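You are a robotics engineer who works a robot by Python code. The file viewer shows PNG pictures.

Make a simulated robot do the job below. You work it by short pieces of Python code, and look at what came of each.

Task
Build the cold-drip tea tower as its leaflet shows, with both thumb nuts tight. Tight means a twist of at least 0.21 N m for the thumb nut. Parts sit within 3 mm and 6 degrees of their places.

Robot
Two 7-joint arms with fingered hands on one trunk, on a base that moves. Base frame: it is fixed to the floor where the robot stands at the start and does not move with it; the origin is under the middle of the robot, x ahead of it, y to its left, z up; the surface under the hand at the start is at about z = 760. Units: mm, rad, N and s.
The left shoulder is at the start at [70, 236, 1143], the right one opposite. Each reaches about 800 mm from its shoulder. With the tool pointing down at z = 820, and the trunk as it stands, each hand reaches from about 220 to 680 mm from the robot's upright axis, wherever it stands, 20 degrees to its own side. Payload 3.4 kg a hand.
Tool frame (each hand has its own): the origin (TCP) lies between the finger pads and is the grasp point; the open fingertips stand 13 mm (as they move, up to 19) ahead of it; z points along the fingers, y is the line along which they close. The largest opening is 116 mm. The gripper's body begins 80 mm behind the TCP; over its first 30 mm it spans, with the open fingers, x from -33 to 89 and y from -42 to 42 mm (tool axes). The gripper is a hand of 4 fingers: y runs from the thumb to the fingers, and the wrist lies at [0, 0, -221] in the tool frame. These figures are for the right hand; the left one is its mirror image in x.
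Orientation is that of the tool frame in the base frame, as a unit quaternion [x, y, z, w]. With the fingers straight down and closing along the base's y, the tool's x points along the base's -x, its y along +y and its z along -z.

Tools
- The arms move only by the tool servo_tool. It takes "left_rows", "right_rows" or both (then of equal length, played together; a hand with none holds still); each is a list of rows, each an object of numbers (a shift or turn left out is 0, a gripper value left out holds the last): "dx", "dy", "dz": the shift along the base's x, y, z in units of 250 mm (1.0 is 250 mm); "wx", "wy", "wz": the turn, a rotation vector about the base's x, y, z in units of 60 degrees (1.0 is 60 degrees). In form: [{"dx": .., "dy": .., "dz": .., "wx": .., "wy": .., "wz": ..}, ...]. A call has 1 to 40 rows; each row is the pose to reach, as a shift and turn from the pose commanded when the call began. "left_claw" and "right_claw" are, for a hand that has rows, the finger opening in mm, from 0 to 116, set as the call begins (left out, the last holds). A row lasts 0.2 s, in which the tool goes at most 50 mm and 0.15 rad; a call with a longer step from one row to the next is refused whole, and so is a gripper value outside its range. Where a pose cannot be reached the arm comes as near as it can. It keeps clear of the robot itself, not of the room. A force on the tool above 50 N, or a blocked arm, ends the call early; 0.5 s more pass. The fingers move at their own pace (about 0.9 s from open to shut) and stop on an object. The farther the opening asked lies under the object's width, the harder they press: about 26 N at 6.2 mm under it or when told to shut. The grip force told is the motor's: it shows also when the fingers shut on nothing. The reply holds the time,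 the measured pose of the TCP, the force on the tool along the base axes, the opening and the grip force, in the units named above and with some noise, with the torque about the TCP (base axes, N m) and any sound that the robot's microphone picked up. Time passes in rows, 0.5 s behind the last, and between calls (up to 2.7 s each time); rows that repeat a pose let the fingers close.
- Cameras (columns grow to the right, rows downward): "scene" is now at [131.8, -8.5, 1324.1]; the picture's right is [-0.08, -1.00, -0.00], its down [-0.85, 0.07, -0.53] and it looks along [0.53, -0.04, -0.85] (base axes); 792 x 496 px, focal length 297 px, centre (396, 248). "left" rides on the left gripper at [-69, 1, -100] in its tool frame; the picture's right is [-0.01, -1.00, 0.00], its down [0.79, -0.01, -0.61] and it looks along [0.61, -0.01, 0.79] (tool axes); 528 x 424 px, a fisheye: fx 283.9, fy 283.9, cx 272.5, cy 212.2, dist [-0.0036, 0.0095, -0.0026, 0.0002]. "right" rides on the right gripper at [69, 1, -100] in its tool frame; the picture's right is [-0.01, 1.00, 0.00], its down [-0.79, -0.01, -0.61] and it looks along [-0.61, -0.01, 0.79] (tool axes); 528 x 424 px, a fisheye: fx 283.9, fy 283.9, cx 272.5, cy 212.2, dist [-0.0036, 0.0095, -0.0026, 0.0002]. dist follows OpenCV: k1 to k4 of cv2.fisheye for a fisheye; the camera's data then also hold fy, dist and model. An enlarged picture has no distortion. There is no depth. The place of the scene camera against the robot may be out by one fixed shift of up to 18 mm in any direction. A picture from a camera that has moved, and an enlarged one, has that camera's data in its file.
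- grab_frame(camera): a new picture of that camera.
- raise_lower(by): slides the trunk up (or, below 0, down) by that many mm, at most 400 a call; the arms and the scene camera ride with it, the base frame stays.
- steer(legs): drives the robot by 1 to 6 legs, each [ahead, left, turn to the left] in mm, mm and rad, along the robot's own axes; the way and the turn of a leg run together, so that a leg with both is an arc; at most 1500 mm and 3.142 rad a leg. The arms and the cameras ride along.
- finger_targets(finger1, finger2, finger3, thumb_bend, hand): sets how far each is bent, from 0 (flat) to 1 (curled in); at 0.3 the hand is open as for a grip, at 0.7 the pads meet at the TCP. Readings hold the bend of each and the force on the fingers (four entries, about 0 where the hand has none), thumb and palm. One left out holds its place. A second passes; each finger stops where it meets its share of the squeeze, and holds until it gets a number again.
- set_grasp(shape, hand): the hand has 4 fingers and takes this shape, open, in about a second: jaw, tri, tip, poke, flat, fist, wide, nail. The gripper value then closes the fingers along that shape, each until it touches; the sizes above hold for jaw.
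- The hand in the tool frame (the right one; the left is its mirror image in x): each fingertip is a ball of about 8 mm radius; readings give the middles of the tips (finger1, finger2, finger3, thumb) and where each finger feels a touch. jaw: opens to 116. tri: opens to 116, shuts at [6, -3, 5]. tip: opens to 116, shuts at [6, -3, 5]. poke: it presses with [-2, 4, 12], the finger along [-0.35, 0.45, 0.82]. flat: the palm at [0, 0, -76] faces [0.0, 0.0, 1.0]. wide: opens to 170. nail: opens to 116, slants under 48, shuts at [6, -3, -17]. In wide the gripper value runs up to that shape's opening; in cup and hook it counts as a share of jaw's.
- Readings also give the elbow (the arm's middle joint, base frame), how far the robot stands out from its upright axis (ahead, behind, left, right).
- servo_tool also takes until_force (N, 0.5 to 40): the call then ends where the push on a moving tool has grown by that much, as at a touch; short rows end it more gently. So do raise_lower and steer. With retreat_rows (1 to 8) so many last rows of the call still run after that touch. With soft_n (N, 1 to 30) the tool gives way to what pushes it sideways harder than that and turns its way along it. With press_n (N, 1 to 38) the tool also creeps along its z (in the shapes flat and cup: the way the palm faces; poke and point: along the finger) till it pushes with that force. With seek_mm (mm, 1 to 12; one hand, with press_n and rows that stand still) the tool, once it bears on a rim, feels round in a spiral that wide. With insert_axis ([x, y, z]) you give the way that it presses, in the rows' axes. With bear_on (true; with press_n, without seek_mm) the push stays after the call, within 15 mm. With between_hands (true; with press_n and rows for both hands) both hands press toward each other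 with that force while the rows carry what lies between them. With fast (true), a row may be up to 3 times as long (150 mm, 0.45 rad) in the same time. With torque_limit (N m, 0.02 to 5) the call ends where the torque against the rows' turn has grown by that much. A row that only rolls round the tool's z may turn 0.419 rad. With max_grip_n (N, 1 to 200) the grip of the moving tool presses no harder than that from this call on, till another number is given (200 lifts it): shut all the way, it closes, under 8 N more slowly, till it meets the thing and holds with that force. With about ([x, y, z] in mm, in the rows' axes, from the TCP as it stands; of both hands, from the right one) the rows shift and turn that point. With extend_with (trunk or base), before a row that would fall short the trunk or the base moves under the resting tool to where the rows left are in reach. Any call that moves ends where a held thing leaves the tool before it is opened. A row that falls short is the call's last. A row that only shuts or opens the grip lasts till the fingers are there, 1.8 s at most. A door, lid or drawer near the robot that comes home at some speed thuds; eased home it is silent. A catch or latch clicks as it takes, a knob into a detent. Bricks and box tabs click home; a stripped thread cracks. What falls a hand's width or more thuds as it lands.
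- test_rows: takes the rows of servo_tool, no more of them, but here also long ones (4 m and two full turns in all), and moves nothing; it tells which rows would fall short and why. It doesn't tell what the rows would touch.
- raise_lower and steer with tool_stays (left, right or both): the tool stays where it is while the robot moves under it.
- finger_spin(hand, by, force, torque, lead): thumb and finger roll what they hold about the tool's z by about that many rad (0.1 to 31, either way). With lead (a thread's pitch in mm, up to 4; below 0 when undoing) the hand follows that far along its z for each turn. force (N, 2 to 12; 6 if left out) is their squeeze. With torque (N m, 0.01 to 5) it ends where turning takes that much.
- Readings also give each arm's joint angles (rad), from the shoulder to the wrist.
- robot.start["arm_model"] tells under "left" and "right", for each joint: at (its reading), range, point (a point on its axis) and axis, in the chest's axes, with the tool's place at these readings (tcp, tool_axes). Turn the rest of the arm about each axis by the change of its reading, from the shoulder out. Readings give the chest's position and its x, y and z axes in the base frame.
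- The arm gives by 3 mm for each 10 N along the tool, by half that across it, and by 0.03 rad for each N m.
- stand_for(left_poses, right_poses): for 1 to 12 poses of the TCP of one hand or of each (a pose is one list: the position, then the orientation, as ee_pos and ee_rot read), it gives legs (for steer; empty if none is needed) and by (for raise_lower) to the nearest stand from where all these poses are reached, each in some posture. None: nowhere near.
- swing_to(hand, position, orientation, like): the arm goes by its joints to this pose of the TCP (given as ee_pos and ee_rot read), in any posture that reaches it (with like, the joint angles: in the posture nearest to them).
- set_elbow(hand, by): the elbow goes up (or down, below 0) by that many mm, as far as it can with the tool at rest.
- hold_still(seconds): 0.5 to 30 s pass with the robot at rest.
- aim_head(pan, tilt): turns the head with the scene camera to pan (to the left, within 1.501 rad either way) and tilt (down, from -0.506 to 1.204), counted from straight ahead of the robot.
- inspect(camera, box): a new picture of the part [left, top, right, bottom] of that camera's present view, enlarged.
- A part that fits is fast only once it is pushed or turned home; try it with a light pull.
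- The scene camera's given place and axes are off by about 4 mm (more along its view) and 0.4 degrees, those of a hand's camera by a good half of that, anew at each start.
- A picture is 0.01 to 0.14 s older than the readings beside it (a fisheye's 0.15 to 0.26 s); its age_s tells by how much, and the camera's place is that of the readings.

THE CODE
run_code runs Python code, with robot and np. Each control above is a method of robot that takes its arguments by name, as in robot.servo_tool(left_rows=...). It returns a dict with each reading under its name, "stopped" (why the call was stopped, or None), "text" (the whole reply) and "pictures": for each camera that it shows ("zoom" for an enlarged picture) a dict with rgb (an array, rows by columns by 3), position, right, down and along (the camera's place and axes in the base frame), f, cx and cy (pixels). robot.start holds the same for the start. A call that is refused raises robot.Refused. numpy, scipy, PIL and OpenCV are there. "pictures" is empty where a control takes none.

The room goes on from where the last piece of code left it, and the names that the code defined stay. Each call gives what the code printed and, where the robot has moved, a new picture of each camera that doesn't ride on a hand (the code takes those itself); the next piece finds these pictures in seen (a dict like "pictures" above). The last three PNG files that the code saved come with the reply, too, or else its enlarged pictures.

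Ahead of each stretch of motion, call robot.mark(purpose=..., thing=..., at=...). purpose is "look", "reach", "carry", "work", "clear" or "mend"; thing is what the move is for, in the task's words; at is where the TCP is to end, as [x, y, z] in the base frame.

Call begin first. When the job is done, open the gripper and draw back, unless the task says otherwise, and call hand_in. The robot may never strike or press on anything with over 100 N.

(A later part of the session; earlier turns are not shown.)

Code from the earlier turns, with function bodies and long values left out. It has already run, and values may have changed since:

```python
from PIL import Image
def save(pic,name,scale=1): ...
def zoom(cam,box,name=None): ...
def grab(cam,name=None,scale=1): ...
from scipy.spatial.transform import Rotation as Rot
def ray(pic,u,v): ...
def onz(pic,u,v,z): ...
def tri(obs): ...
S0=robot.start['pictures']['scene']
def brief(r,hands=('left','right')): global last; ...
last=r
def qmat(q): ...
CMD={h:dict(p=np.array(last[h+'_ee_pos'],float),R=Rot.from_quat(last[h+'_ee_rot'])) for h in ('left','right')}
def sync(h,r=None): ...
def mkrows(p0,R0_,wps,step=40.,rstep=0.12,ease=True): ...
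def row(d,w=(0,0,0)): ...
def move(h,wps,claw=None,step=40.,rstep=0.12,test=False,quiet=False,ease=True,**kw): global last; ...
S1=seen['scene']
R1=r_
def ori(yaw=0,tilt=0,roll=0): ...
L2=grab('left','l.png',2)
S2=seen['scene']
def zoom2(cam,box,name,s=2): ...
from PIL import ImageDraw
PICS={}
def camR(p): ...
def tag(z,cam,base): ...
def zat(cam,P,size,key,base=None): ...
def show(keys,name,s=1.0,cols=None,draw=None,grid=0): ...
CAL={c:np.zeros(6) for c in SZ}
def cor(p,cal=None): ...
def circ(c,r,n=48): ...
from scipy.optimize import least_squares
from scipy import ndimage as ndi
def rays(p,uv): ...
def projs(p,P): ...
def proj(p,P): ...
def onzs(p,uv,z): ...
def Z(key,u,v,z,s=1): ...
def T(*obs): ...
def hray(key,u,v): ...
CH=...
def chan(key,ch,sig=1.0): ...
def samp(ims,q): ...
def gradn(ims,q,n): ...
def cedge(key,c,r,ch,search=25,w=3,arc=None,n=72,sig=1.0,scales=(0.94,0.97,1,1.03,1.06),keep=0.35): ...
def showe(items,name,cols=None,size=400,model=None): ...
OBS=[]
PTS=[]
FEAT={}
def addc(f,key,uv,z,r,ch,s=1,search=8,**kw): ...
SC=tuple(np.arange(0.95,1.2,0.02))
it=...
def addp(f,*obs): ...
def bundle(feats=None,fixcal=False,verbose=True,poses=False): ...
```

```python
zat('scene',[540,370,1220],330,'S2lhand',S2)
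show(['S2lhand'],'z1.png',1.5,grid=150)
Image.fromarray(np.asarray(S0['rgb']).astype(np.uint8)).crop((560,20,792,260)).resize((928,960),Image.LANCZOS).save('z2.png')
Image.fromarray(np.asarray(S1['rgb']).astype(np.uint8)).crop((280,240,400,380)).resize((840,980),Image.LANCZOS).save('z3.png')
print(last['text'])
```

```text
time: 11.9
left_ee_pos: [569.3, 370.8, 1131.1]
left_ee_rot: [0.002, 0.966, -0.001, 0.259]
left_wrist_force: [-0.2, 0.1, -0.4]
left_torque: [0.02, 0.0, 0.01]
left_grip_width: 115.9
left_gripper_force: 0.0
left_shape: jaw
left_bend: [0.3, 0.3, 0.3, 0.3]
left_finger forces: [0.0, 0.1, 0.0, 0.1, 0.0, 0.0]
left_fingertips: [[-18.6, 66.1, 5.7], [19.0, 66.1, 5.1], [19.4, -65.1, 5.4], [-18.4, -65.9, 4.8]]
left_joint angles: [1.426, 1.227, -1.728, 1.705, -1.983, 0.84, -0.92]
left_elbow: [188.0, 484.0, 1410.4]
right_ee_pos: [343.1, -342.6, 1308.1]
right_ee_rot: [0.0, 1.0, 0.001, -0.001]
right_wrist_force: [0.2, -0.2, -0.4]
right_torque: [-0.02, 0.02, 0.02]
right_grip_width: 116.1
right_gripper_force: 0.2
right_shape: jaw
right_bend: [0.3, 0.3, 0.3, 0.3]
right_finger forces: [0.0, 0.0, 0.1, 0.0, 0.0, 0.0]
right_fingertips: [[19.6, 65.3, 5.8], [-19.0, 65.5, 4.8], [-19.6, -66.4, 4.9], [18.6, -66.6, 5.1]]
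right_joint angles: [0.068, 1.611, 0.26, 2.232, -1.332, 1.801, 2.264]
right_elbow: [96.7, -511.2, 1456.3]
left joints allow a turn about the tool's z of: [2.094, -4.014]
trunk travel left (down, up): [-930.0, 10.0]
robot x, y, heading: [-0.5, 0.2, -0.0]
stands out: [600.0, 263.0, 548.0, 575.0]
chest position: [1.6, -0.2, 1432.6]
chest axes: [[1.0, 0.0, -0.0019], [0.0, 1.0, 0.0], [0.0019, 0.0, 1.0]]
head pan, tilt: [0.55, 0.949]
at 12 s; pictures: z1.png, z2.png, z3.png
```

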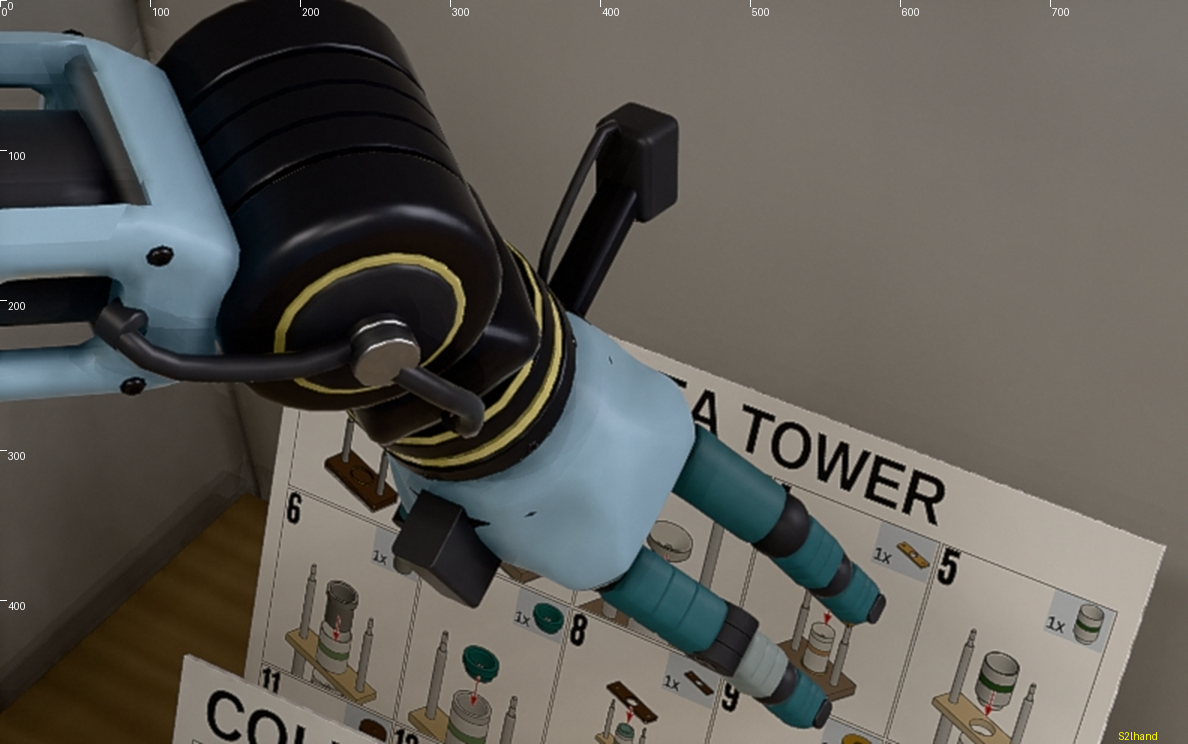

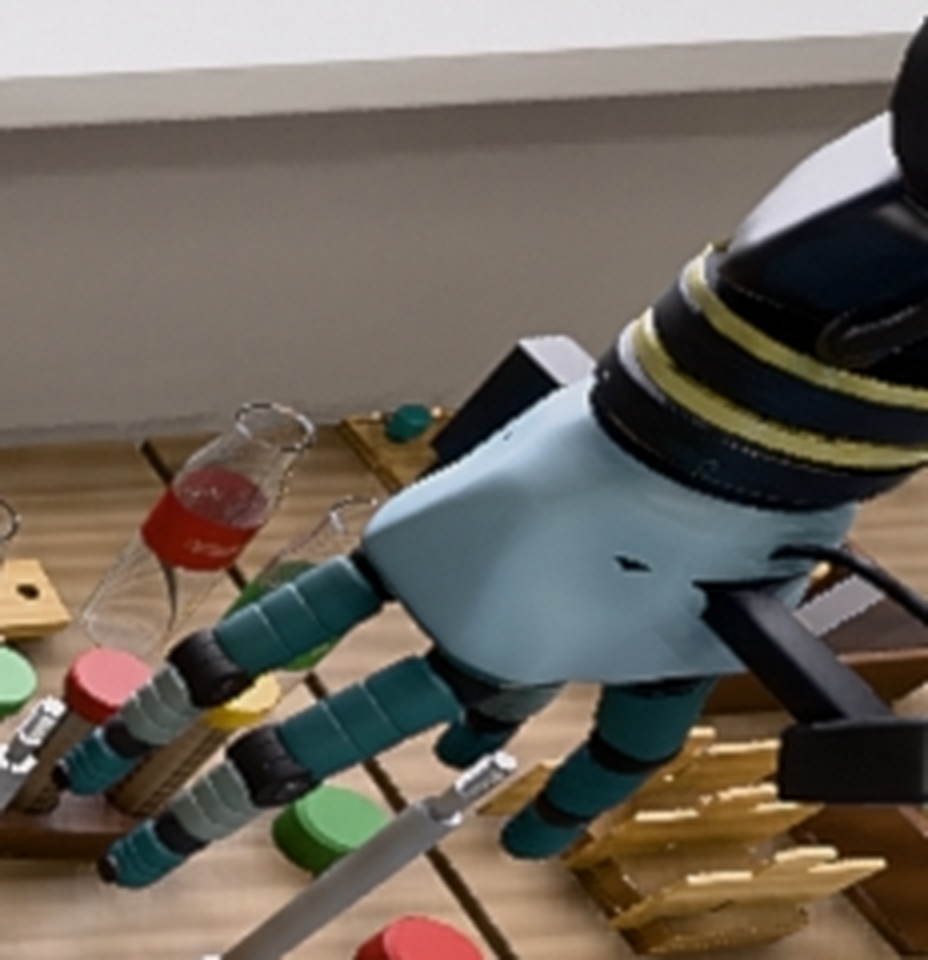

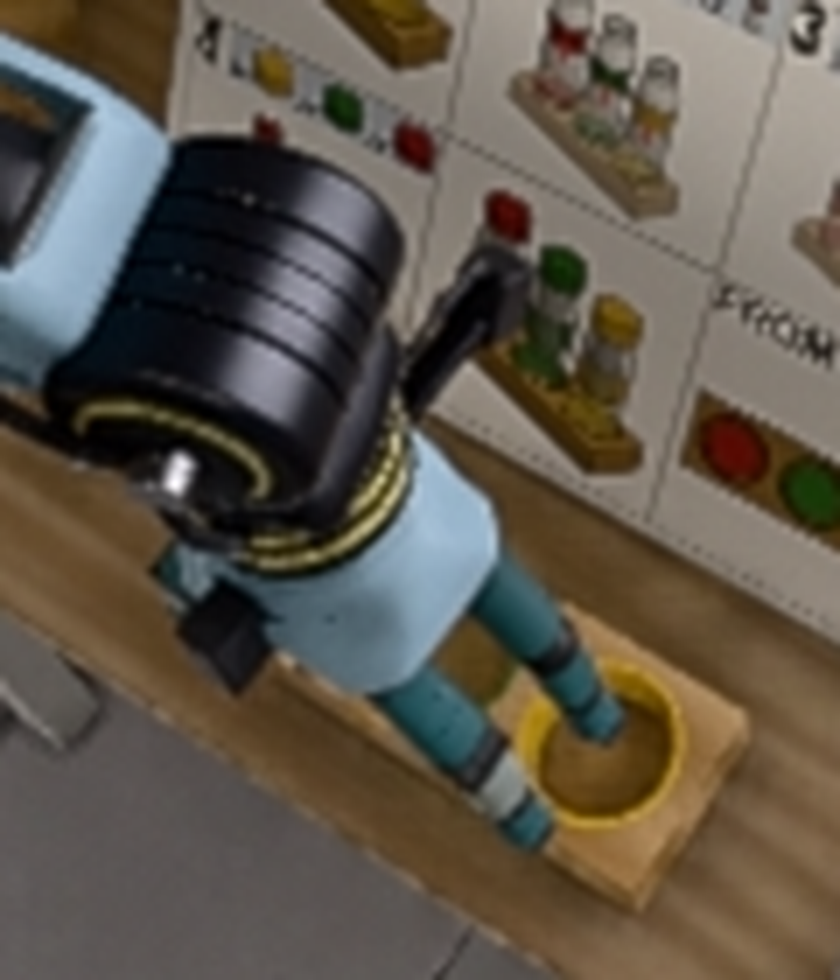

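```python
def totool(key,pos,quat,newkey):
    p=cor(PICS[key]); R=qmat(quat); q=dict(p)
    q['position']=R.T@(p['position']-np.array(pos))
    for k in('right','down','along'): q[k]=R.T@p[k]
    return q
A=totool('S0b',robot.start['left_ee_pos'],robot.start['left_ee_rot'],0)
B=totool('S2lhand',last['left_ee_pos'],last['left_ee_rot'],0)
Cc=totool('S1',[249.8,269.7,970.4],[0,1,.002,-.001],0)
Dd=totool('S0',robot.start['right_ee_pos'],robot.start['right_ee_rot'],0)
s=1.5
print('stub outer top right',tri([(A,389,112),(B,433/s,567/s)]))
print('stub outer top left',tri([(A,345,112),(B,392/s,550/s)]))
print('stub outer bottom right',tri([(A,385,188),(B,477/s,607/s)]))
def ony(p,u,v,y):
    o,d=rays(p,[(u,v)]); return o+d[0]*(y-o[1])/d[0,1]
for u,v in [(630,103),(677,122),(677,202),(643,220),(597,190),(600,130),(645,140)]:
    print((u,v),[ony(B,u/s,v/s,y).round(0).tolist() for y in (-15,15)])
print('cam housing in S0 right hand',[ (ony(Dd,560+u/4,20+v/4,15).round(0).tolist()) for u,v in [(780,795),(785,735),(820,722)]])
# overlay model on both
def overlay(p,key,lines,name,s=1.5):
    im=Image.fromarray(np.asarray(PICS[key]['rgb']).astype(np.uint8)); im=im.resize((int(im.width*s),int(im.height*s)),Image.LANCZOS); d=ImageDraw.Draw(im)
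    for L,col in lines:
        q=(projs(p,L)+.5)*s; d.line([tuple(x) for x in q],fill=col)
    im.save(name)
lines=[(circ([0,0,z],r),'red') for z,r in [(-135,40),(-165,40)]]+[([[-33,-42,-80],[33,-42,-80],[33,42,-80],[-33,42,-80],[-33,-42,-80]],'lime')]+[(circ(t,8),'cyan') for t in last['left_fingertips']]+[(circ([-69,1,-100],3),'yellow'),(circ([0,0,-221],3),'yellow')]
overlay(B,'S2lhand',lines,'z1.png'); overlay(A,'S0b',lines,'z2.png')
print('green rim',Z('L2parts',345,572,826,2),Z('L2parts',345,572,836,2),'foot',Z('L2parts',177,672,765,2))
for z in (770,775): print('nuts',Z('L2parts',562,683,z,2),Z('L2parts',731,685,z,2))
print('urn TL',T(('L2parts',650,757,2),('S0b',125,105),('S2',478,226)))
print('urn TR',T(('R1',586,535,2),('S0b',646,50),('S2',656,286)))
print('urn BL',Z('S0b',203,455,760),'BR',Z('S0b',614,391,760))
print('urn foot',Z('L2blue',779,540,762,2),Z('L2parts',530,843,762,2))
print('wall',Z('L2parts',100,532,760,2),Z('L2parts',1000,521,760,2),Z('R1shelves',50,668,760,1.5),Z('R1shelves',750,652,760,1.5))
print('tea BR',Z('L2blue',58,895,760,2),'TR',T(('S0a',398,27),('S2',442,177),('R1',990,543,2)))
print('bottles BR',Z('S2orange',105,165,760),'BL',Z('S0a',172,467,760),'TL',T(('S2',313,191),('L2',313,468,2)))
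print('sill',T(('R1',680,582,2),('S0',447,32),('S2',608,222)))
print('edge',Z('R1tower',100,172,760,2),Z('R1tower',1000,143,760,2),Z('L1',500,215,760,2))
print('oolong top',T(('R1shelves',545,374,1.5),('S2shelves',402,335),('S0c',301,80)))
```

```text
stub outer top right (array([  46. ,   -4.4, -122.1]), [0.6, 0.6])
stub outer top left (array([  46. ,   10. , -122.2]), [1.4, 1.4])
stub outer bottom right (array([ 46.3,  -4.2, -92.4]), [0.6, 0.6])
(630, 103) [[-76.0, -15.0, -155.0], [-96.0, 15.0, -109.0]]
(677, 122) [[-86.0, -15.0, -132.0], [-106.0, 15.0, -83.0]]
(677, 202) [[-73.0, -15.0, -113.0], [-92.0, 15.0, -63.0]]
(643, 220) [[-61.0, -15.0, -124.0], [-79.0, 15.0, -75.0]]
(597, 190) [[-54.0, -15.0, -150.0], [-72.0, 15.0, -104.0]]
(600, 130) [[-65.0, -15.0, -162.0], [-83.0, 15.0, -116.0]]
(645, 140) [[-74.0, -15.0, -141.0], [-94.0, 15.0, -94.0]]
cam housing in S0 right hand [[78.0, 15.0, -103.0], [68.0, 15.0, -111.0], [69.0, 15.0, -117.0]]
green rim [799.7   3.2 826. ] [794.5  12.  836. ] foot [795.3  10.9 765. ]
nuts [ 789.4 -136.   770. ] [ 788.9 -202.2  770. ]
nuts [ 787.2 -130.7  775. ] [ 786.7 -196.2  775. ]
urn TL (array([ 665.7,  116.7, 1024.2]), [0.6, 0.9, 1.2])
urn TR (array([ 712.5, -302.1, 1021.4]), [1.2, 1.9, 2.3])
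urn BL [516.7 102.1 760. ] BR [ 559.7 -318.   760. ]
urn foot [705.3 122.6 762. ] [ 732.9 -141.   762. ]
wall [848.3  43.  760. ] [ 853.2 -309.3  760. ] [ 858.2 -607.3  760. ] [ 852.7 -315.   760. ]
tea BR [631.  274.6 760. ] TR (array([ 784.2,  279.5, 1023.7]), [2.4, 3.0, 2.4])
bottles BR [395.6 143.3 760. ] BL [386.7 568.7 760. ] TL (array([ 520.,  494., 1060.]), [39.0, 39.0])
sill (array([ 833.9, -176.4, 1028. ]), [27.4, 14.7, 14.8])
edge [ 238.5 -465.6  760. ] [ 232.9 -164.8  760. ] [225.2 298.2 760. ]
oolong top (array([ 608.2, -381.5,  915.5]), [0.4, 0.3, 0.3])
at 12 s; pictures: z1.png, z2.png
```

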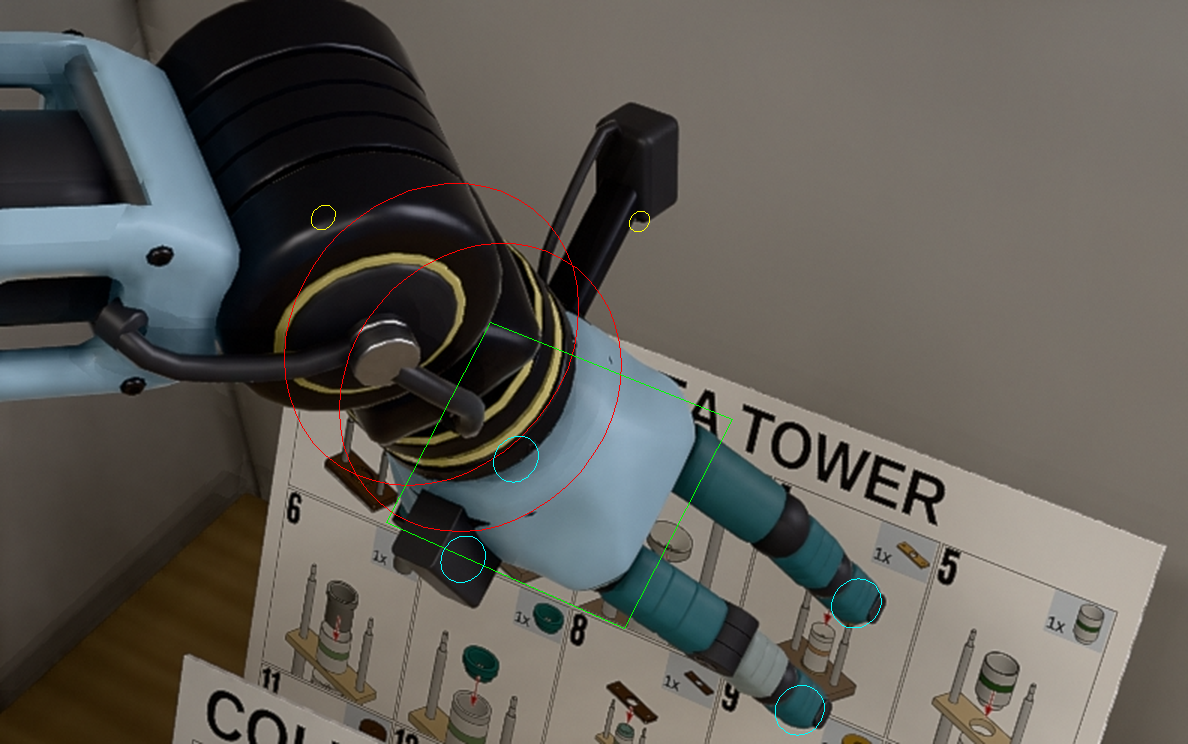

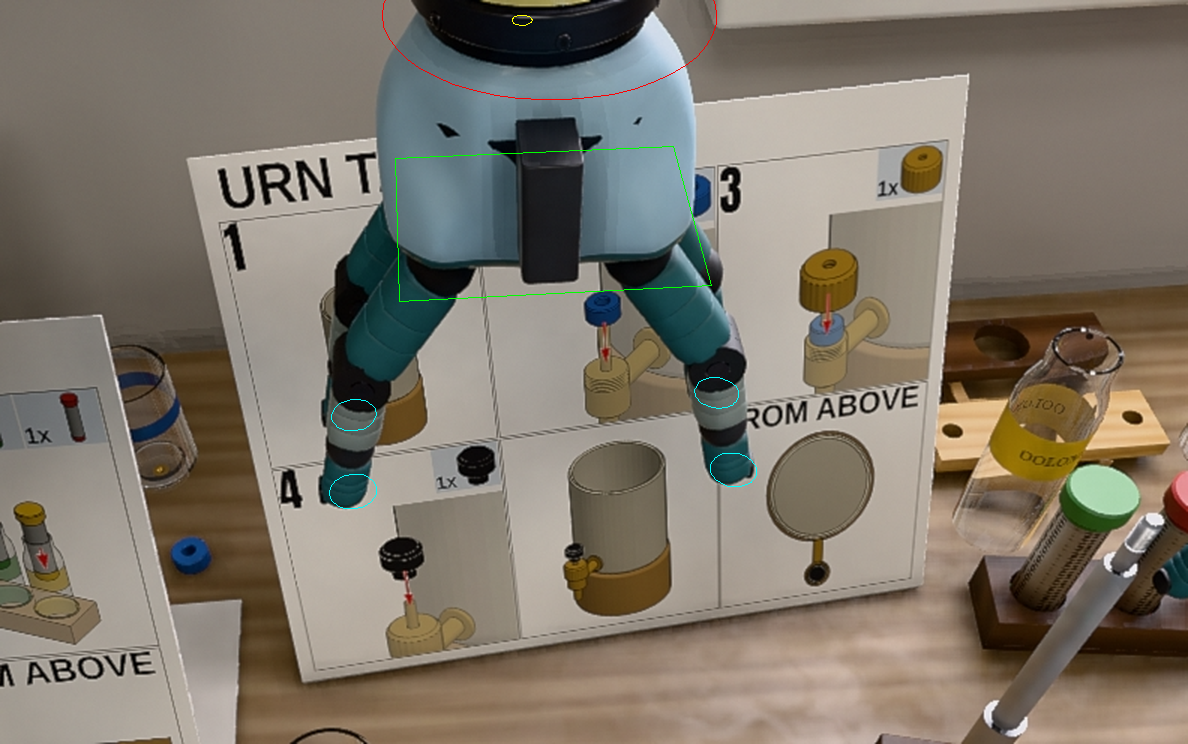

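```python
zat('scene',[810,-200,1040],260,'S2sill',S2); zat('right',[810,-200,1040],260,'R1sill',R1)
PICS['L2far']=tag(zoom('left',[490,30,528,130]),'left',L2)
PICS['L2foot']=tag(zoom('left',[400,90,528,220]),'left',L2)
show(['S2sill','R1sill'],'z1.png',1,2,grid=100)
show(['L2far','L2foot'],'z2.png',1.5,2,grid=150)
Image.fromarray(np.asarray(S0['rgb']).astype(np.uint8)).crop((430,0,530,80)).resize((1000,800),Image.LANCZOS).save('z3.png')
```

```text
at 12 s; pictures: z1.png, z2.png, z3.png
```

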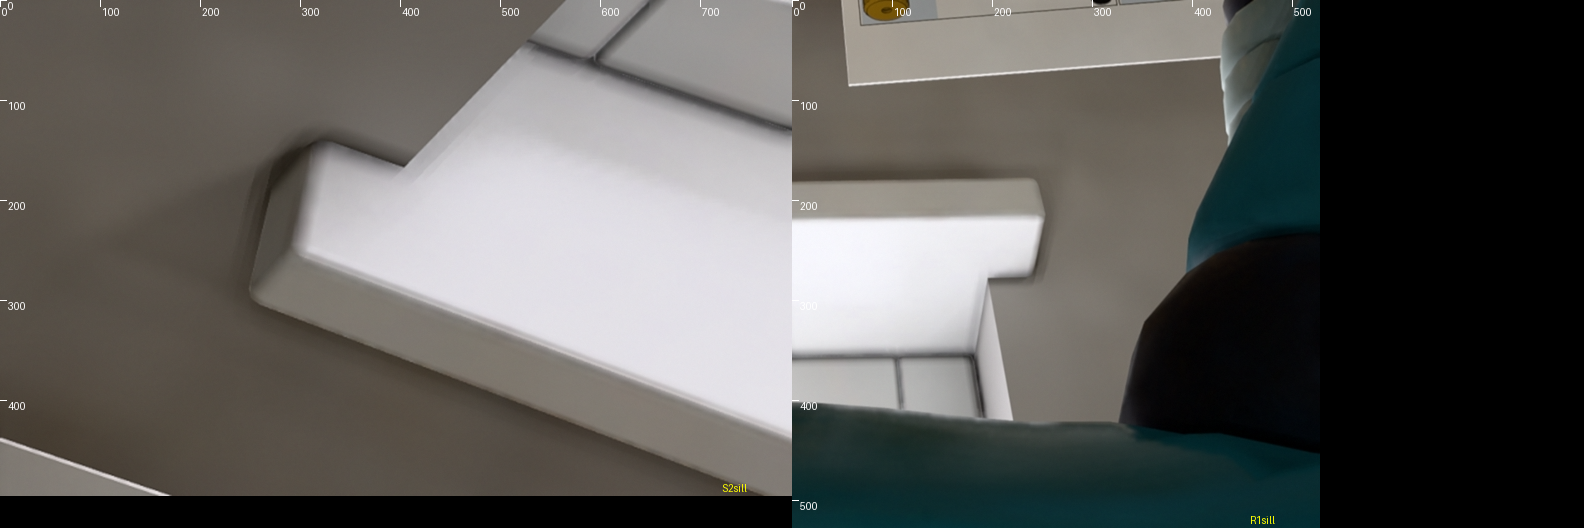

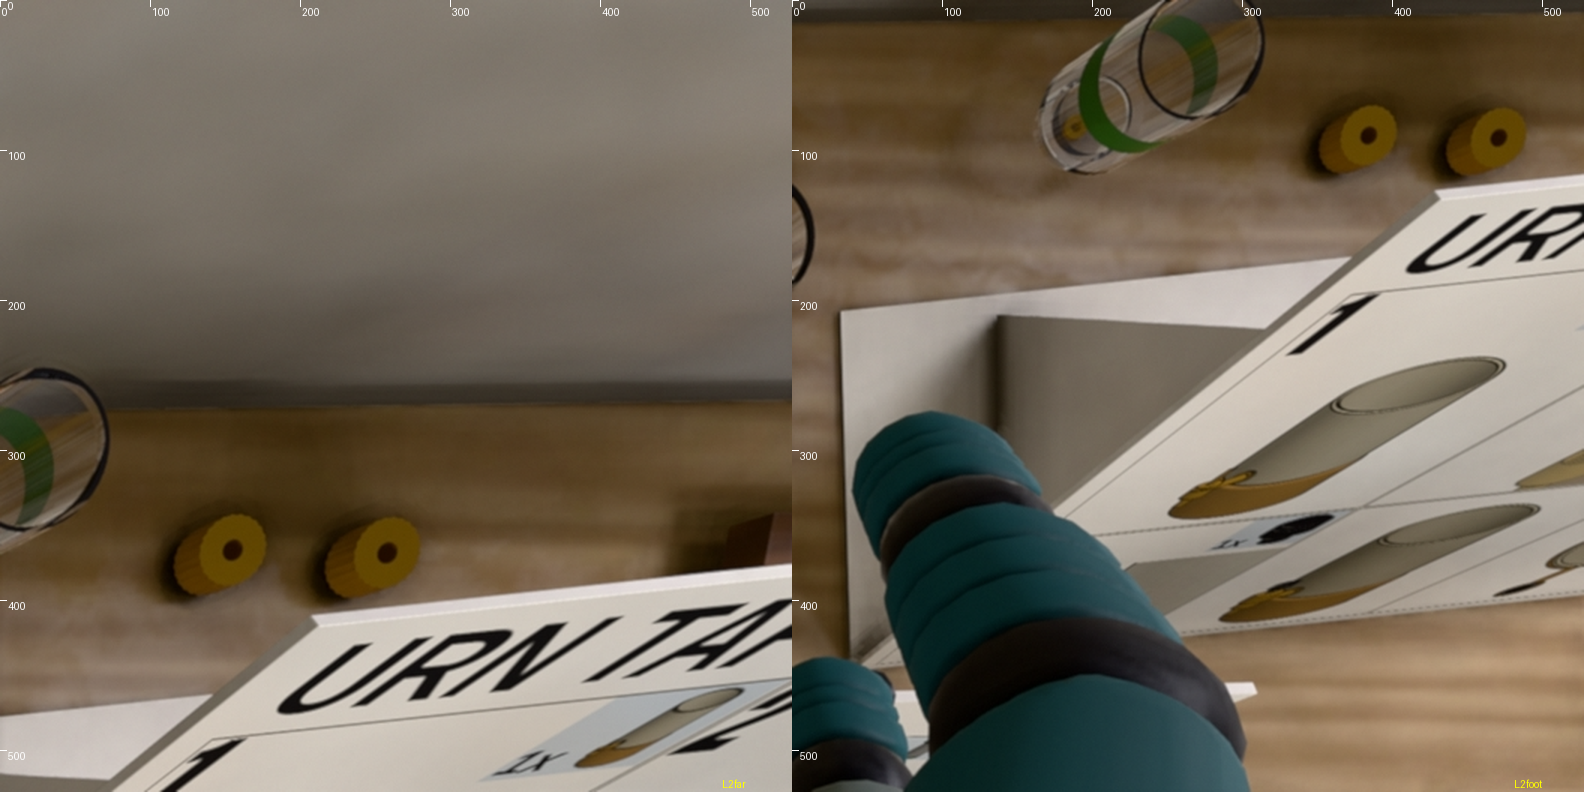

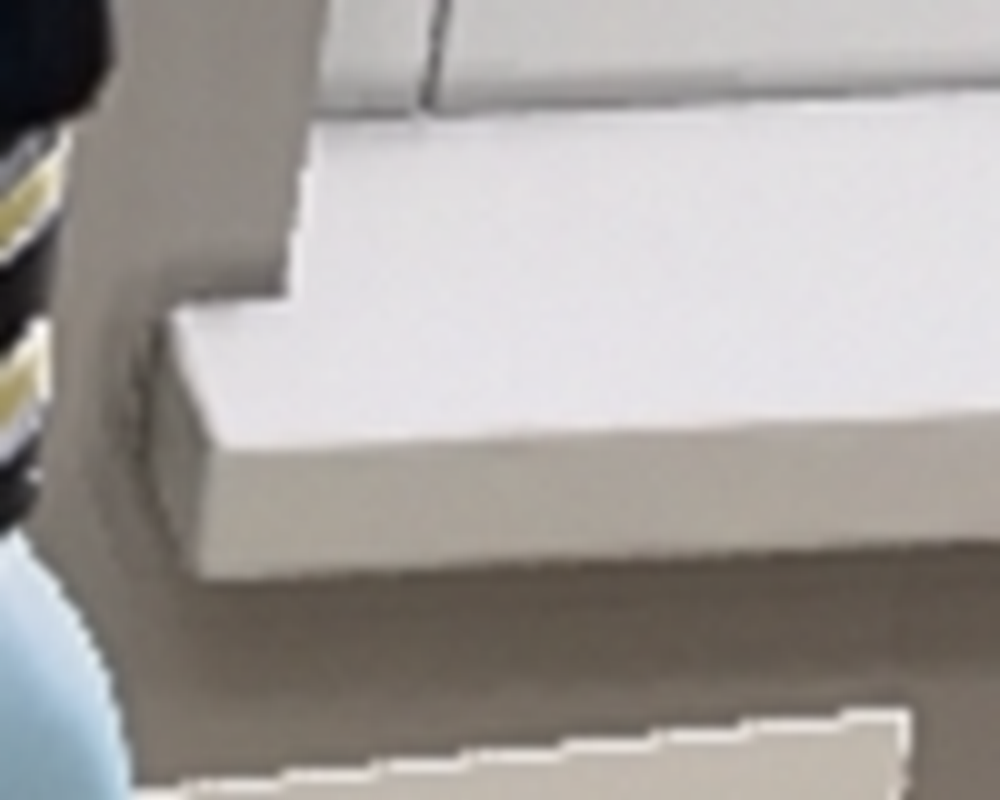

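```python
print('sill front top',T(('S2sill',297,250),('R1sill',252,215),('S0',451.3,44.3)))
print('sill front bottom',T(('S2sill',252,298),('R1sill',244,178),('S0',449.7,57.5)))
print('sill wall top',T(('S2sill',322,141),('R1sill',240,277),('S0',446.7,30.3)))
print('reveal',T(('S2sill',406,167),('R1sill',196,278),('S0',458.3,29.3)))
print('support rear',Z('L2foot',207,316,762,1.5))
AM=robot.start['arm_model']
def fk(h,q,full=False):
    m=AM[h]; R=np.eye(3); t=np.zeros(3); pts=[];ax=[]
    for i in range(7):
        p=R@np.array(m['point'][i])+t; a=R@np.array(m['axis'][i]); a/=np.linalg.norm(a)
        pts.append(p);ax.append(a)
        Ri=Rot.from_rotvec(a*(q[i]-m['at'][i])).as_matrix()
        R=Ri@R; t=Ri@(t-p)+p
    P=R@np.array(m['tcp'])+t; A_=R@np.array(m['tool_axes']).T
    return (P,A_,np.array(pts),np.array(ax)) if full else (P,A_)
for h in('left','right'):
    P,A_,pts,ax=fk(h,last[h+'_joint angles'],True); Rc=np.array(last['chest axes']).T; c=np.array(last['chest position'])
    print(h,c+Rc@P,last[h+'_ee_pos'],c+Rc@pts[3],last[h+'_elbow'],(Rc@A_).round(2).tolist())
    print(np.linalg.norm(pts[3]-pts[1]),np.linalg.norm(pts[5]-pts[3]))
# chest's lower front edge, column
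def onx(key,u,v,x,s=1):
    o,d=rays(cor(PICS[key]),[(u/s,v/s)]); return o+d[0]*(x-o[0])/d[0,0]
for x in (-55,0,50,100): print(x,onx('L0',360,680,x,2),onx('L0',680,688,x,2))
for x in (100,130,160): print('chest top front',x,onx('S0',400,452,x),onx('S0',180,495,x))
print('base front',[Z('S0',400,401,z) for z in (150,200,250)],[Z('S2',400,425,z) for z in (150,200,250)])
print('stop button',T(('S0',352,436),('S2',378,442),('R1',779,11,2)))
print('leg',Z('S0',541,372,30),Z('S0',636,348,30),Z('S0',187,412,30),Z('S0',160,425,30),Z('S0',135,490,30))
```

```text
sill front top (array([ 816.3, -184.8, 1028.3]), [0.8, 0.6, 0.2])
sill front bottom (array([ 814.5, -184.6, 1003.4]), [0.4, 0.2, 0.3])
sill wall top (array([ 871.8, -184.2, 1031.3]), [0.7, 0.6, 0.1])
reveal (array([ 873.5, -210.5, 1031.4]), [0.3, 0.2, 0.5])
support rear [703.1  38.1 762. ]
left [ 566.5  371.5 1131.7] [569.3, 370.8, 1131.1] [ 186.   485.5 1410.4] [188.0, 484.0, 1410.4] [[-0.86, 0.01, 0.5], [0.0, 1.0, -0.0], [-0.5, -0.0, -0.86]]
275.006019132505 304.7637326610708
right [ 339.4 -341.1 1308.3] [343.1, -342.6, 1308.1] [  95.4 -507.5 1453.7] [96.7, -511.2, 1456.3] [[-1.0, 0.0, 0.0], [0.0, 1.0, 0.0], [-0.0, 0.0, -1.0]]
274.9991274135144 304.85472738102993
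-55 [-55.  153.2 916.1] [ -55.  -175.   918.9]
0 [  0.  133.7 942. ] [   0.  -160.5  944.6]
50 [ 50.  116.  965.7] [  50.  -147.4  967.9]
100 [100.   98.2 989.3] [ 100.  -134.3  991.3]
chest top front 100 [100.  -15.7 583.2] [100.  212.7 944.2]
chest top front 130 [ 130.   -12.4 1209.3] [ 130.    25.4 1269. ]
chest top front 160 [ 160.    -9.2 1835.4] [ 160.  -162.  1593.7]
base front [array([228.2, -31.4, 150. ]), array([224.3, -30.6, 200. ]), array([220.4, -29.8, 250. ])] [array([237.1,  87.4, 150. ]), array([233.4,  85.8, 200. ]), array([229.7,  84.1, 250. ])]
stop button (array([136.6, 128.5, 235.1]), [0.4, 0.3, 0.1])
leg [ 294.8 -618.8   30. ] [  354.1 -1054.7    30. ] [268.5 787.5  30. ] [232.9 876.9  30. ] [ 42.1 898.5  30. ]
at 12 s; pictures: none, as the robot has not moved
```

```python
Rc=np.array(last['chest axes']).T; c=np.array(last['chest position'])
P,A_,pts,ax=fk('left',last['left_joint angles'],True)
off=np.array(last['left_ee_pos'])-(c+Rc@P)
Wp=c+Rc@pts[5]+off; a6=Rc@ax[5]; El=c+Rc@pts[3]+off; a4=Rc@ax[3]; a5=Rc@ax[4]; Sh=c+Rc@pts[1]+off
def circ3(c,a,r,n=40):
    a=a/np.linalg.norm(a); u=np.cross(a,[0.3,0.5,0.8]);u/=np.linalg.norm(u);v=np.cross(a,u)
    return [c+r*(u*np.cos(t)+v*np.sin(t)) for t in np.linspace(0,2*np.pi,n+1)]
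print(Wp,a6.round(2).tolist(),a5.round(2).tolist(),El)
zat('scene',[380,430,1360],600,'S2larm',S2)
tz=qmat(last['left_ee_rot'])[:,2]; tp=np.array(last['left_ee_pos'])
b=np.cross(a5,a6)
dr=[(circ3(Wp+a6*s_,a6,33),'red') for s_ in(-38,38)]+[(circ3(tp-tz*d,tz,31),'lime') for d in (140,165)]
for d in (60,130,200):
    cc=Wp+a5*d; dr.append(([cc+a6*i*35+b*j*28 for i,j in[(1,1),(1,-1),(-1,-1),(-1,1),(1,1)]],'cyan'))
dr+=[(circ3(El+a4*s_,a4,45),'red') for s_ in(-45,45)]
show(['S2lhand'],'z1.png',1.5,draw=dr); show(['S2larm'],'z2.png',1.5,draw=dr)
print('lower shoulder',T(('S2tower',397,221,1.5),('R1tower',727,702,2),('S0c',253,296)),T(('S2tower',912,676,1.5),('R1tower',301,584,2),('S0c',428,320)))
print('upper shoulder',T(('S2tower',644,178,1.5),('R1tower',788,800,2)))
```

```text
[ 458.1  371.8 1322.7] [0.53, 0.79, 0.3] [-0.84, 0.46, 0.28] [ 188.9  484.8 1409.9]
lower shoulder (array([ 375.3, -261.7,  898.1]), [0.3, 0.4, 0.6]) (array([ 341.2, -394. ,  898.1]), [0.8, 0.7, 0.9])
upper shoulder (array([ 376. , -262. , 1012.7]), [0.1, 0.1])
at 12 s; pictures: z1.png, z2.png
```

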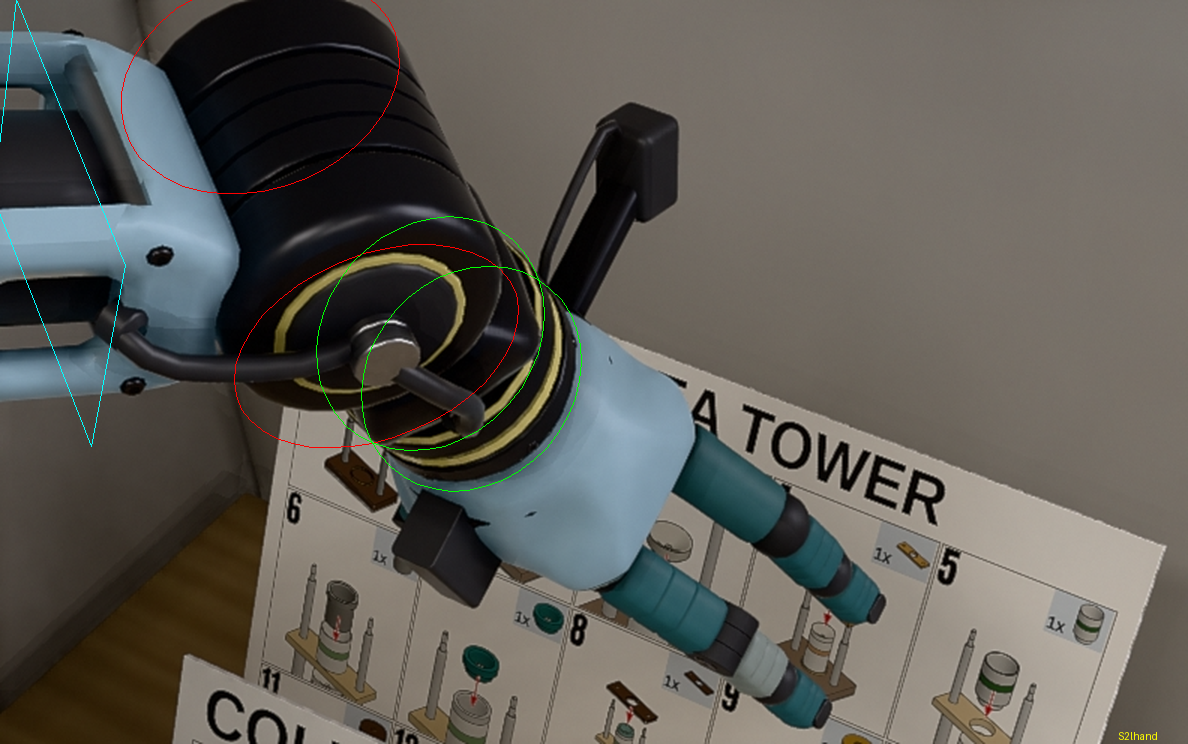

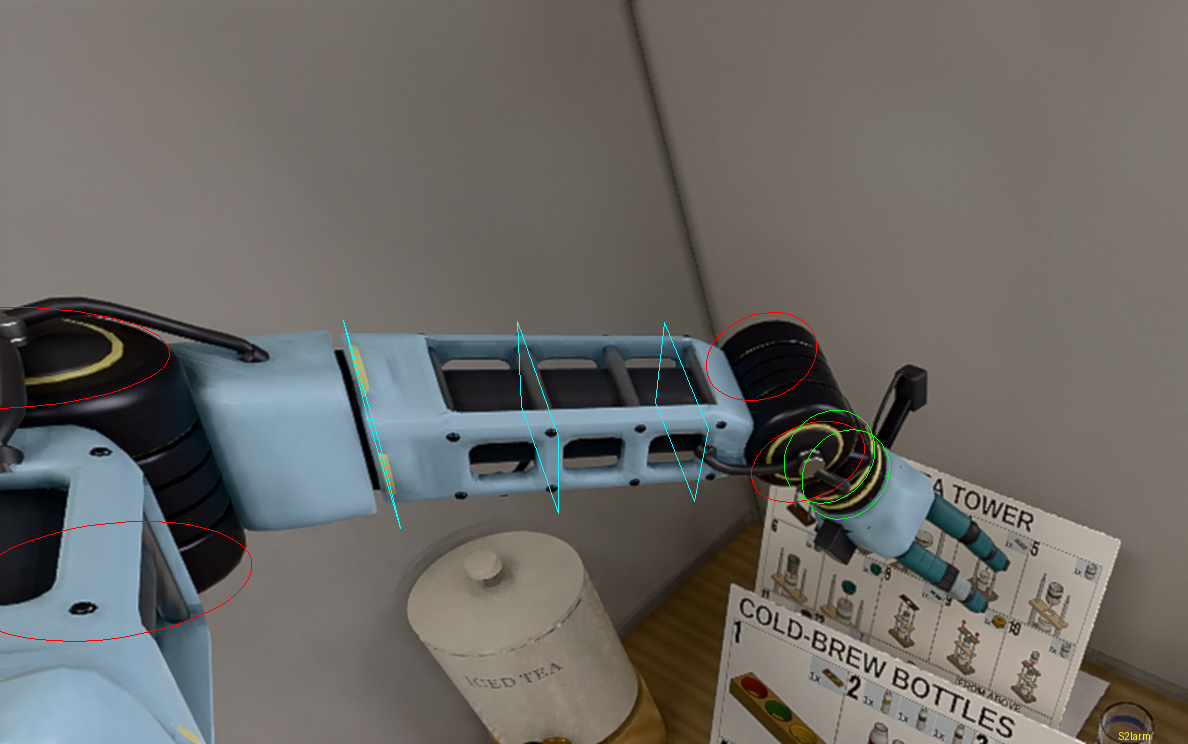

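```python
TOW=(FEAT['rodL'][:2]+FEAT['rodR'][:2])/2; dv=FEAT['rodL'][:2]-FEAT['rodR'][:2]
print('tower',TOW,np.linalg.norm(dv),np.degrees(np.arctan2(dv[1],dv[0]))-90)
def radius(key,c,pts,s=1): return [round(float(np.linalg.norm(Z(key,u,v,c[2],s)[:2]-c[:2])),1) for u,v in pts]
w=FEAT['white']
for z in (762,766,768,770): print('funnel lower edge z',z,radius('L2white',np.r_[w[:2],z],[(560,256),(770,460),(700,305)],2),radius('S2white',np.r_[w[:2],z],[(380,392),(562,240),(500,345)]))
print('ring inner',radius('R1tower',FEAT['ring'][:3],[(430,585),(594,585),(512,492)],2))
print('holder',Z('L1',213,45,795,2),Z('L1',233,192,795,2),Z('L1',700,177,795,2))
def dist(key,a,b,z,s=1): return round(float(np.linalg.norm(Z(key,*a,z,s)-Z(key,*b,z,s))),1)
print('rod dia top',dist('R1tower',(229,678),(259,678),1038,2),'mid',dist('R1tower',(231,655),(283,655),1012,2),'low',dist('R1tower',(268,584),(335,584),898,2))
print('light holes',dist('R1shelves',(211,346),(254,346),785,1.5),'dark holes',dist('R1shelves',(257,543),(281,543),785,1.5),'centre',dist('R1shelves',(390,539),(500,539),785,1.5))
print('light corners',[Z('R1shelves',u,v,785,1.5) for u,v in[(174,281),(198,411),(662,401)]])
print('dark corners',[Z('R1shelves',u,v,785.5,1.5) for u,v in[(215,486),(237,599),(668,590),(667,478)]])
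for z in(772,774,776): print(z,Z('R1shelves',177,266,z,1.5),Z('R1shelves',219,469,z,1.5))
def move2(wl,wr,lclaw=None,rclaw=None,step=40.,rstep=0.12,test=False,**kw):
    global last
    rl,pl,Rl=mkrows(CMD['left']['p'],CMD['left']['R'],wl,step,rstep); rr,pr,Rr=mkrows(CMD['right']['p'],CMD['right']['R'],wr,step,rstep)
    n=max(len(rl),len(rr))
    def rs(rows):
        if len(rows)==n: return rows
        A=np.array([[0]*6]+[[r[k] for k in('dx','dy','dz','wx','wy','wz')] for r in rows]); t=np.linspace(0,len(rows),n+1)[1:]
        return [dict(zip(('dx','dy','dz','wx','wy','wz'),[float(np.interp(x,np.arange(len(A)),A[:,j])) for j in range(6)])) for x in t]
    a=dict(left_rows=rs(rl),right_rows=rs(rr))
    if test: r=robot.test_rows(**a); print(r['text']); return r
    if lclaw is not None:a['left_claw']=lclaw
    if rclaw is not None:a['right_claw']=rclaw
    r=robot.servo_tool(**a,**kw); last=r
    for h,p,R in(('left',pl,Rl),('right',pr,Rr)):
        if r['stopped'] or np.linalg.norm(np.array(r[h+'_ee_pos'])-p)>6: sync(h,r)
        else: CMD[h]=dict(p=p,R=R)
    brief(r); extra(r); return r
def extra(r):
    for ln in r['text'].split('\n'):
        if not any(ln.startswith(k) for k in ('time','left_','right_','trunk travel','robot x','stands out','chest','head pan')): print('   >',ln)
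sync('right')
move2([([313,517,1060],ori(-30))],[([401,72,1120],ori(0))],test=True)
```

```text
tower [ 358.8 -328.3] 136.3690757436961 -14.490382106414486
funnel lower edge z 762 [26.2, 27.8, 26.9] [26.5, 27.9, 25.2]
funnel lower edge z 766 [28.3, 28.6, 29.1] [28.1, 28.9, 27.4]
funnel lower edge z 768 [29.3, 29.0, 30.2] [29.0, 29.4, 28.5]
funnel lower edge z 770 [30.3, 29.6, 31.3] [29.9, 30.0, 29.6]
ring inner [29.9, 30.5, 30.2]
holder [339.2 435.9 795. ] [259.2 437.2 795. ] [258.7 198.4 795. ]
rod dia top 6.8 mid 12.6 low 20.3
light holes 15.3 dark holes 9.2 centre 42.1
light corners [array([ 655.2, -519.6,  785. ]), array([ 710.6, -519.4,  785. ]), array([ 707.9, -349.8,  785. ])]
dark corners [array([ 744.6, -517.9,  785.5]), array([ 800. , -517.2,  785.5]), array([ 797.3, -348.6,  785.5]), array([ 742.7, -348.4,  785.5])]
772 [ 656.9 -521.3  772. ] [ 746.7 -519.   772. ]
774 [ 655.7 -520.7  774. ] [ 745.2 -518.5  774. ]
776 [ 654.5 -520.2  776. ] [ 743.7 -517.9  776. ]
right hand would fall short: row 8, 9, 10, 11, 12, 13 (row 8: joint 1, 2 at its end (1 is at the shoulder); short by 19.0 mm and 0.0 rad; another posture of the arm reaches the last pose; with extend_with the robot looks for a place from which the rows are in reach)
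left fingertips at the last pose, as now bent (base frame): [[362.0, 565.0, 1055.0], [329.0, 584.0, 1054.0], [263.0, 470.0, 1055.0], [296.0, 451.0, 1055.0]]
right fingertips at the last pose, as now bent (base frame): [[380.0, 138.0, 1114.0], [418.0, 138.0, 1114.0], [419.0, 6.0, 1114.0], [381.0, 6.0, 1114.0]]
at 12 s; pictures: scene
```

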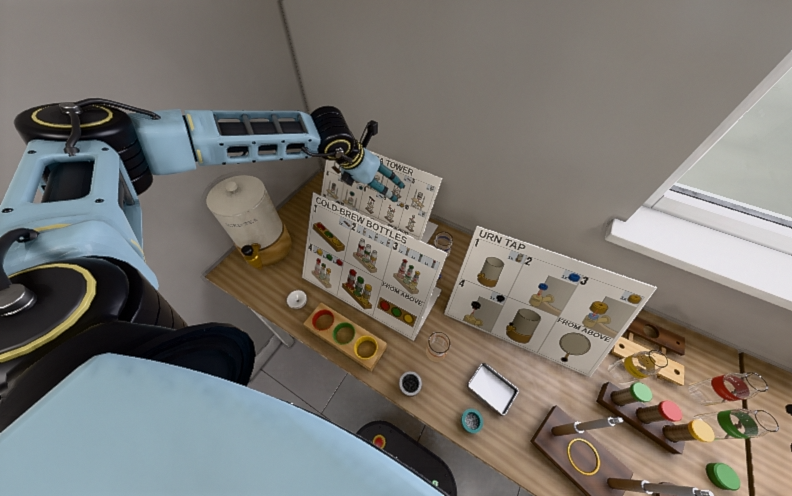

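```python
def ik(h,P,R,chest,head=0.,q0=None,swivel_pref=None,n=12,seed=0):
    """all distinct solutions found; chest=(x,y,z), heading in rad"""
    Rz=Rot.from_euler('z',head).as_matrix(); Pc=Rz.T@(np.array(P,float)-np.array(chest))-np.array([2.,0,0]); Rc_=Rz.T@R.as_matrix()
    lim=np.array(AM[h]['range']); rng=np.random.default_rng(seed); out=[]
    for i in range(n):
        s=np.array(q0) if (q0 is not None and i==0) else lim[:,0]+rng.uniform(.15,.85,7)*(lim[:,1]-lim[:,0])
        s=np.clip(s,lim[:,0]+.021,lim[:,1]-.021)
        def f(q):
            p,A=fk(h,q); return np.r_[(p-Pc)/100,Rot.from_matrix(A@Rc_.T).as_rotvec(),(q-s)*1e-3]
        r=least_squares(f,s,bounds=(lim[:,0]+.02,lim[:,1]-.02),max_nfev=60)
        if np.linalg.norm(r.fun[:6])<0.004:
            pts=fk(h,r.x,True)[2]; out.append((r.x,Rz@pts[3]+chest,float(np.min(np.minimum(r.x-lim[:,0],lim[:,1]-r.x)))))
    return out
for wp in ([([440,-300,1230],ori(0)),([401,72,1120],ori(0))],[([400,-300,1150],ori(0)),([401,72,1120],ori(0))],[([480,-200,1200],ori(0)),([401,72,1120],ori(0))]):
    move('right',wp,test=True)
for q,e,m in ik('right',[401,72,1120],ori(0),[2,0,1432]): print(q.round(2).tolist(),e,round(m,2))
```

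```text
right hand would fall short: row 10, 11, 12, 13, 14, 15 (row 10: joint 1, 2 at its end (1 is at the shoulder); short by 31.0 mm and 0.0 rad; another posture of the arm reaches the last pose; with extend_with the robot looks for a place from which the rows are in reach)
right fingertips at the last pose, as now bent (base frame): [[380.0, 138.0, 1114.0], [418.0, 138.0, 1114.0], [419.0, 6.0, 1114.0], [381.0, 6.0, 1114.0]]
right hand would fall short: row 10, 11, 12, 13, 14, 15, 16 (row 10: joint 1, 2 at its end (1 is at the shoulder); short by 7.0 mm and 0.0 rad; another posture of the arm reaches the last pose; with extend_with the robot looks for a place from which the rows are in reach)
right fingertips at the last pose, as now bent (base frame): [[380.0, 138.0, 1114.0], [418.0, 138.0, 1114.0], [419.0, 6.0, 1114.0], [381.0, 6.0, 1114.0]]
right hand would fall short: row 9, 10, 11, 12, 13, 14, 15 (row 9: joint 1, 2 at its end (1 is at the shoulder); short by 34.0 mm and 0.0 rad; another posture of the arm reaches the last pose; with extend_with the robot looks for a place from which the rows are in reach)
right fingertips at the last pose, as now bent (base frame): [[380.0, 138.0, 1114.0], [418.0, 138.0, 1114.0], [419.0, 6.0, 1114.0], [381.0, 6.0, 1114.0]]
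[1.99, -0.2, -2.29, 1.51, -0.97, 0.88, 2.9] [ 318.4 -159.7 1522.3] 0.1
[1.02, 0.03, -1.28, 1.52, 0.99, -1.77, -0.23] [ 307.4 -215.3 1296.2] 0.24
[0.92, -0.0, -1.18, 1.51, 0.88, -1.84, -0.28] [ 294.5 -207.2 1277.1] 0.16
[1.06, 0.04, -1.32, 1.51, -2.1, 1.74, 2.93] [ 312.5 -218.  1305.1] 0.07
at 12 s; pictures: scene
```

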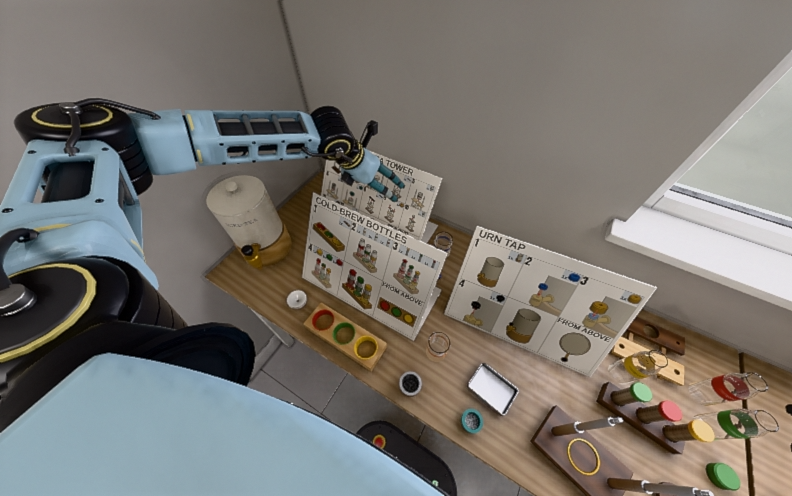

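```python
sol=ik('right',[401,72,1120],ori(130),[2,0,1432],q0=[1.3,0.05,-1.65,1.5,-1.75,1.45,0.6],n=1); qg=sol[0][0]; print(qg.round(2).tolist(),sol[0][1])
q0=np.array(last['right_joint angles'])
for t in np.linspace(0,1,6):
    P,A_,pts,ax=fk('right',q0+t*(qg-q0),True); print(round(t,1),P+[2,0,1432],'tilt',round(np.degrees(np.arccos(-A_[2,2]))),'elbow',pts[3]+[2,0,1432])
for z in (1432,1240):
  print(z,[ (q.round(2).tolist(),e.round(0).tolist()) for q,e,m in ik('right',[401,72,845],ori(130),[2,0,z],q0=qg,n=1)])
print([ (q.round(2).tolist(),e.round(0).tolist()) for q,e,m in ik('left',[313,517,785],ori(-30),[2,0,1240],q0=last['left_joint angles'],n=1)])
for st in ([90,-280,1240],[90,-250,1240],[70,-250,1240]):
  print(st)
  print(' R tower',[ (q.round(2).tolist(),e.round(0).tolist()) for q,e,m in ik('right',[359,-328,865],ori(165.5),st,q0=[0.5,1.0,-0.7,2.2,-1.5,1.6,0],n=1)])
  print(' R tower high',[ (q.round(2).tolist(),e.round(0).tolist()) for q,e,m in ik('right',[359,-328,1075],ori(75.5),st,q0=[0.5,1.0,-0.7,2.2,-1.5,1.6,0],n=3)])
  print(' L tower',[ (q.round(2).tolist(),e.round(0).tolist()) for q,e,m in ik('left',[359,-328,885],ori(-14.5),st,q0=[1.3,0.17,-1.7,1.55,-1.8,1.4,-0.15],n=1)])
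  print(' R shelf',[ (q.round(2).tolist(),e.round(0).tolist()) for q,e,m in ik('right',[660,-435,790],ori(90),st,q0=[1.0,0.3,-1.0,0.7,-1.5,1.3,0],n=2)])
```

```text
[1.36, 0.07, -1.63, 1.51, -1.78, 1.49, 0.76] [ 337.7 -224.9 1372.9]
code27:5: RuntimeWarning: invalid value encountered in arccos
  P,A_,pts,ax=fk('right',q0+t*(qg-q0),True); print(round(t,1),P+[2,0,1432],'tilt',round(np.degrees(np.arccos(-A_[2,2]))),'elbow',pts[3]+[2,0,1432])
Traceback (most recent call last):
  File "code27", line 5, in <module>
    P,A_,pts,ax=fk('right',q0+t*(qg-q0),True); print(round(t,1),P+[2,0,1432],'tilt',round(np.degrees(np.arccos(-A_[2,2]))),'elbow',pts[3]+[2,0,1432])
                                                                                    ~~~~~^^^^^^^^^^^^^^^^^^^^^^^^^^^^^^^^^
ValueError: cannot convert float NaN to integer
at 12 s; pictures: none, as the robot has not moved
```

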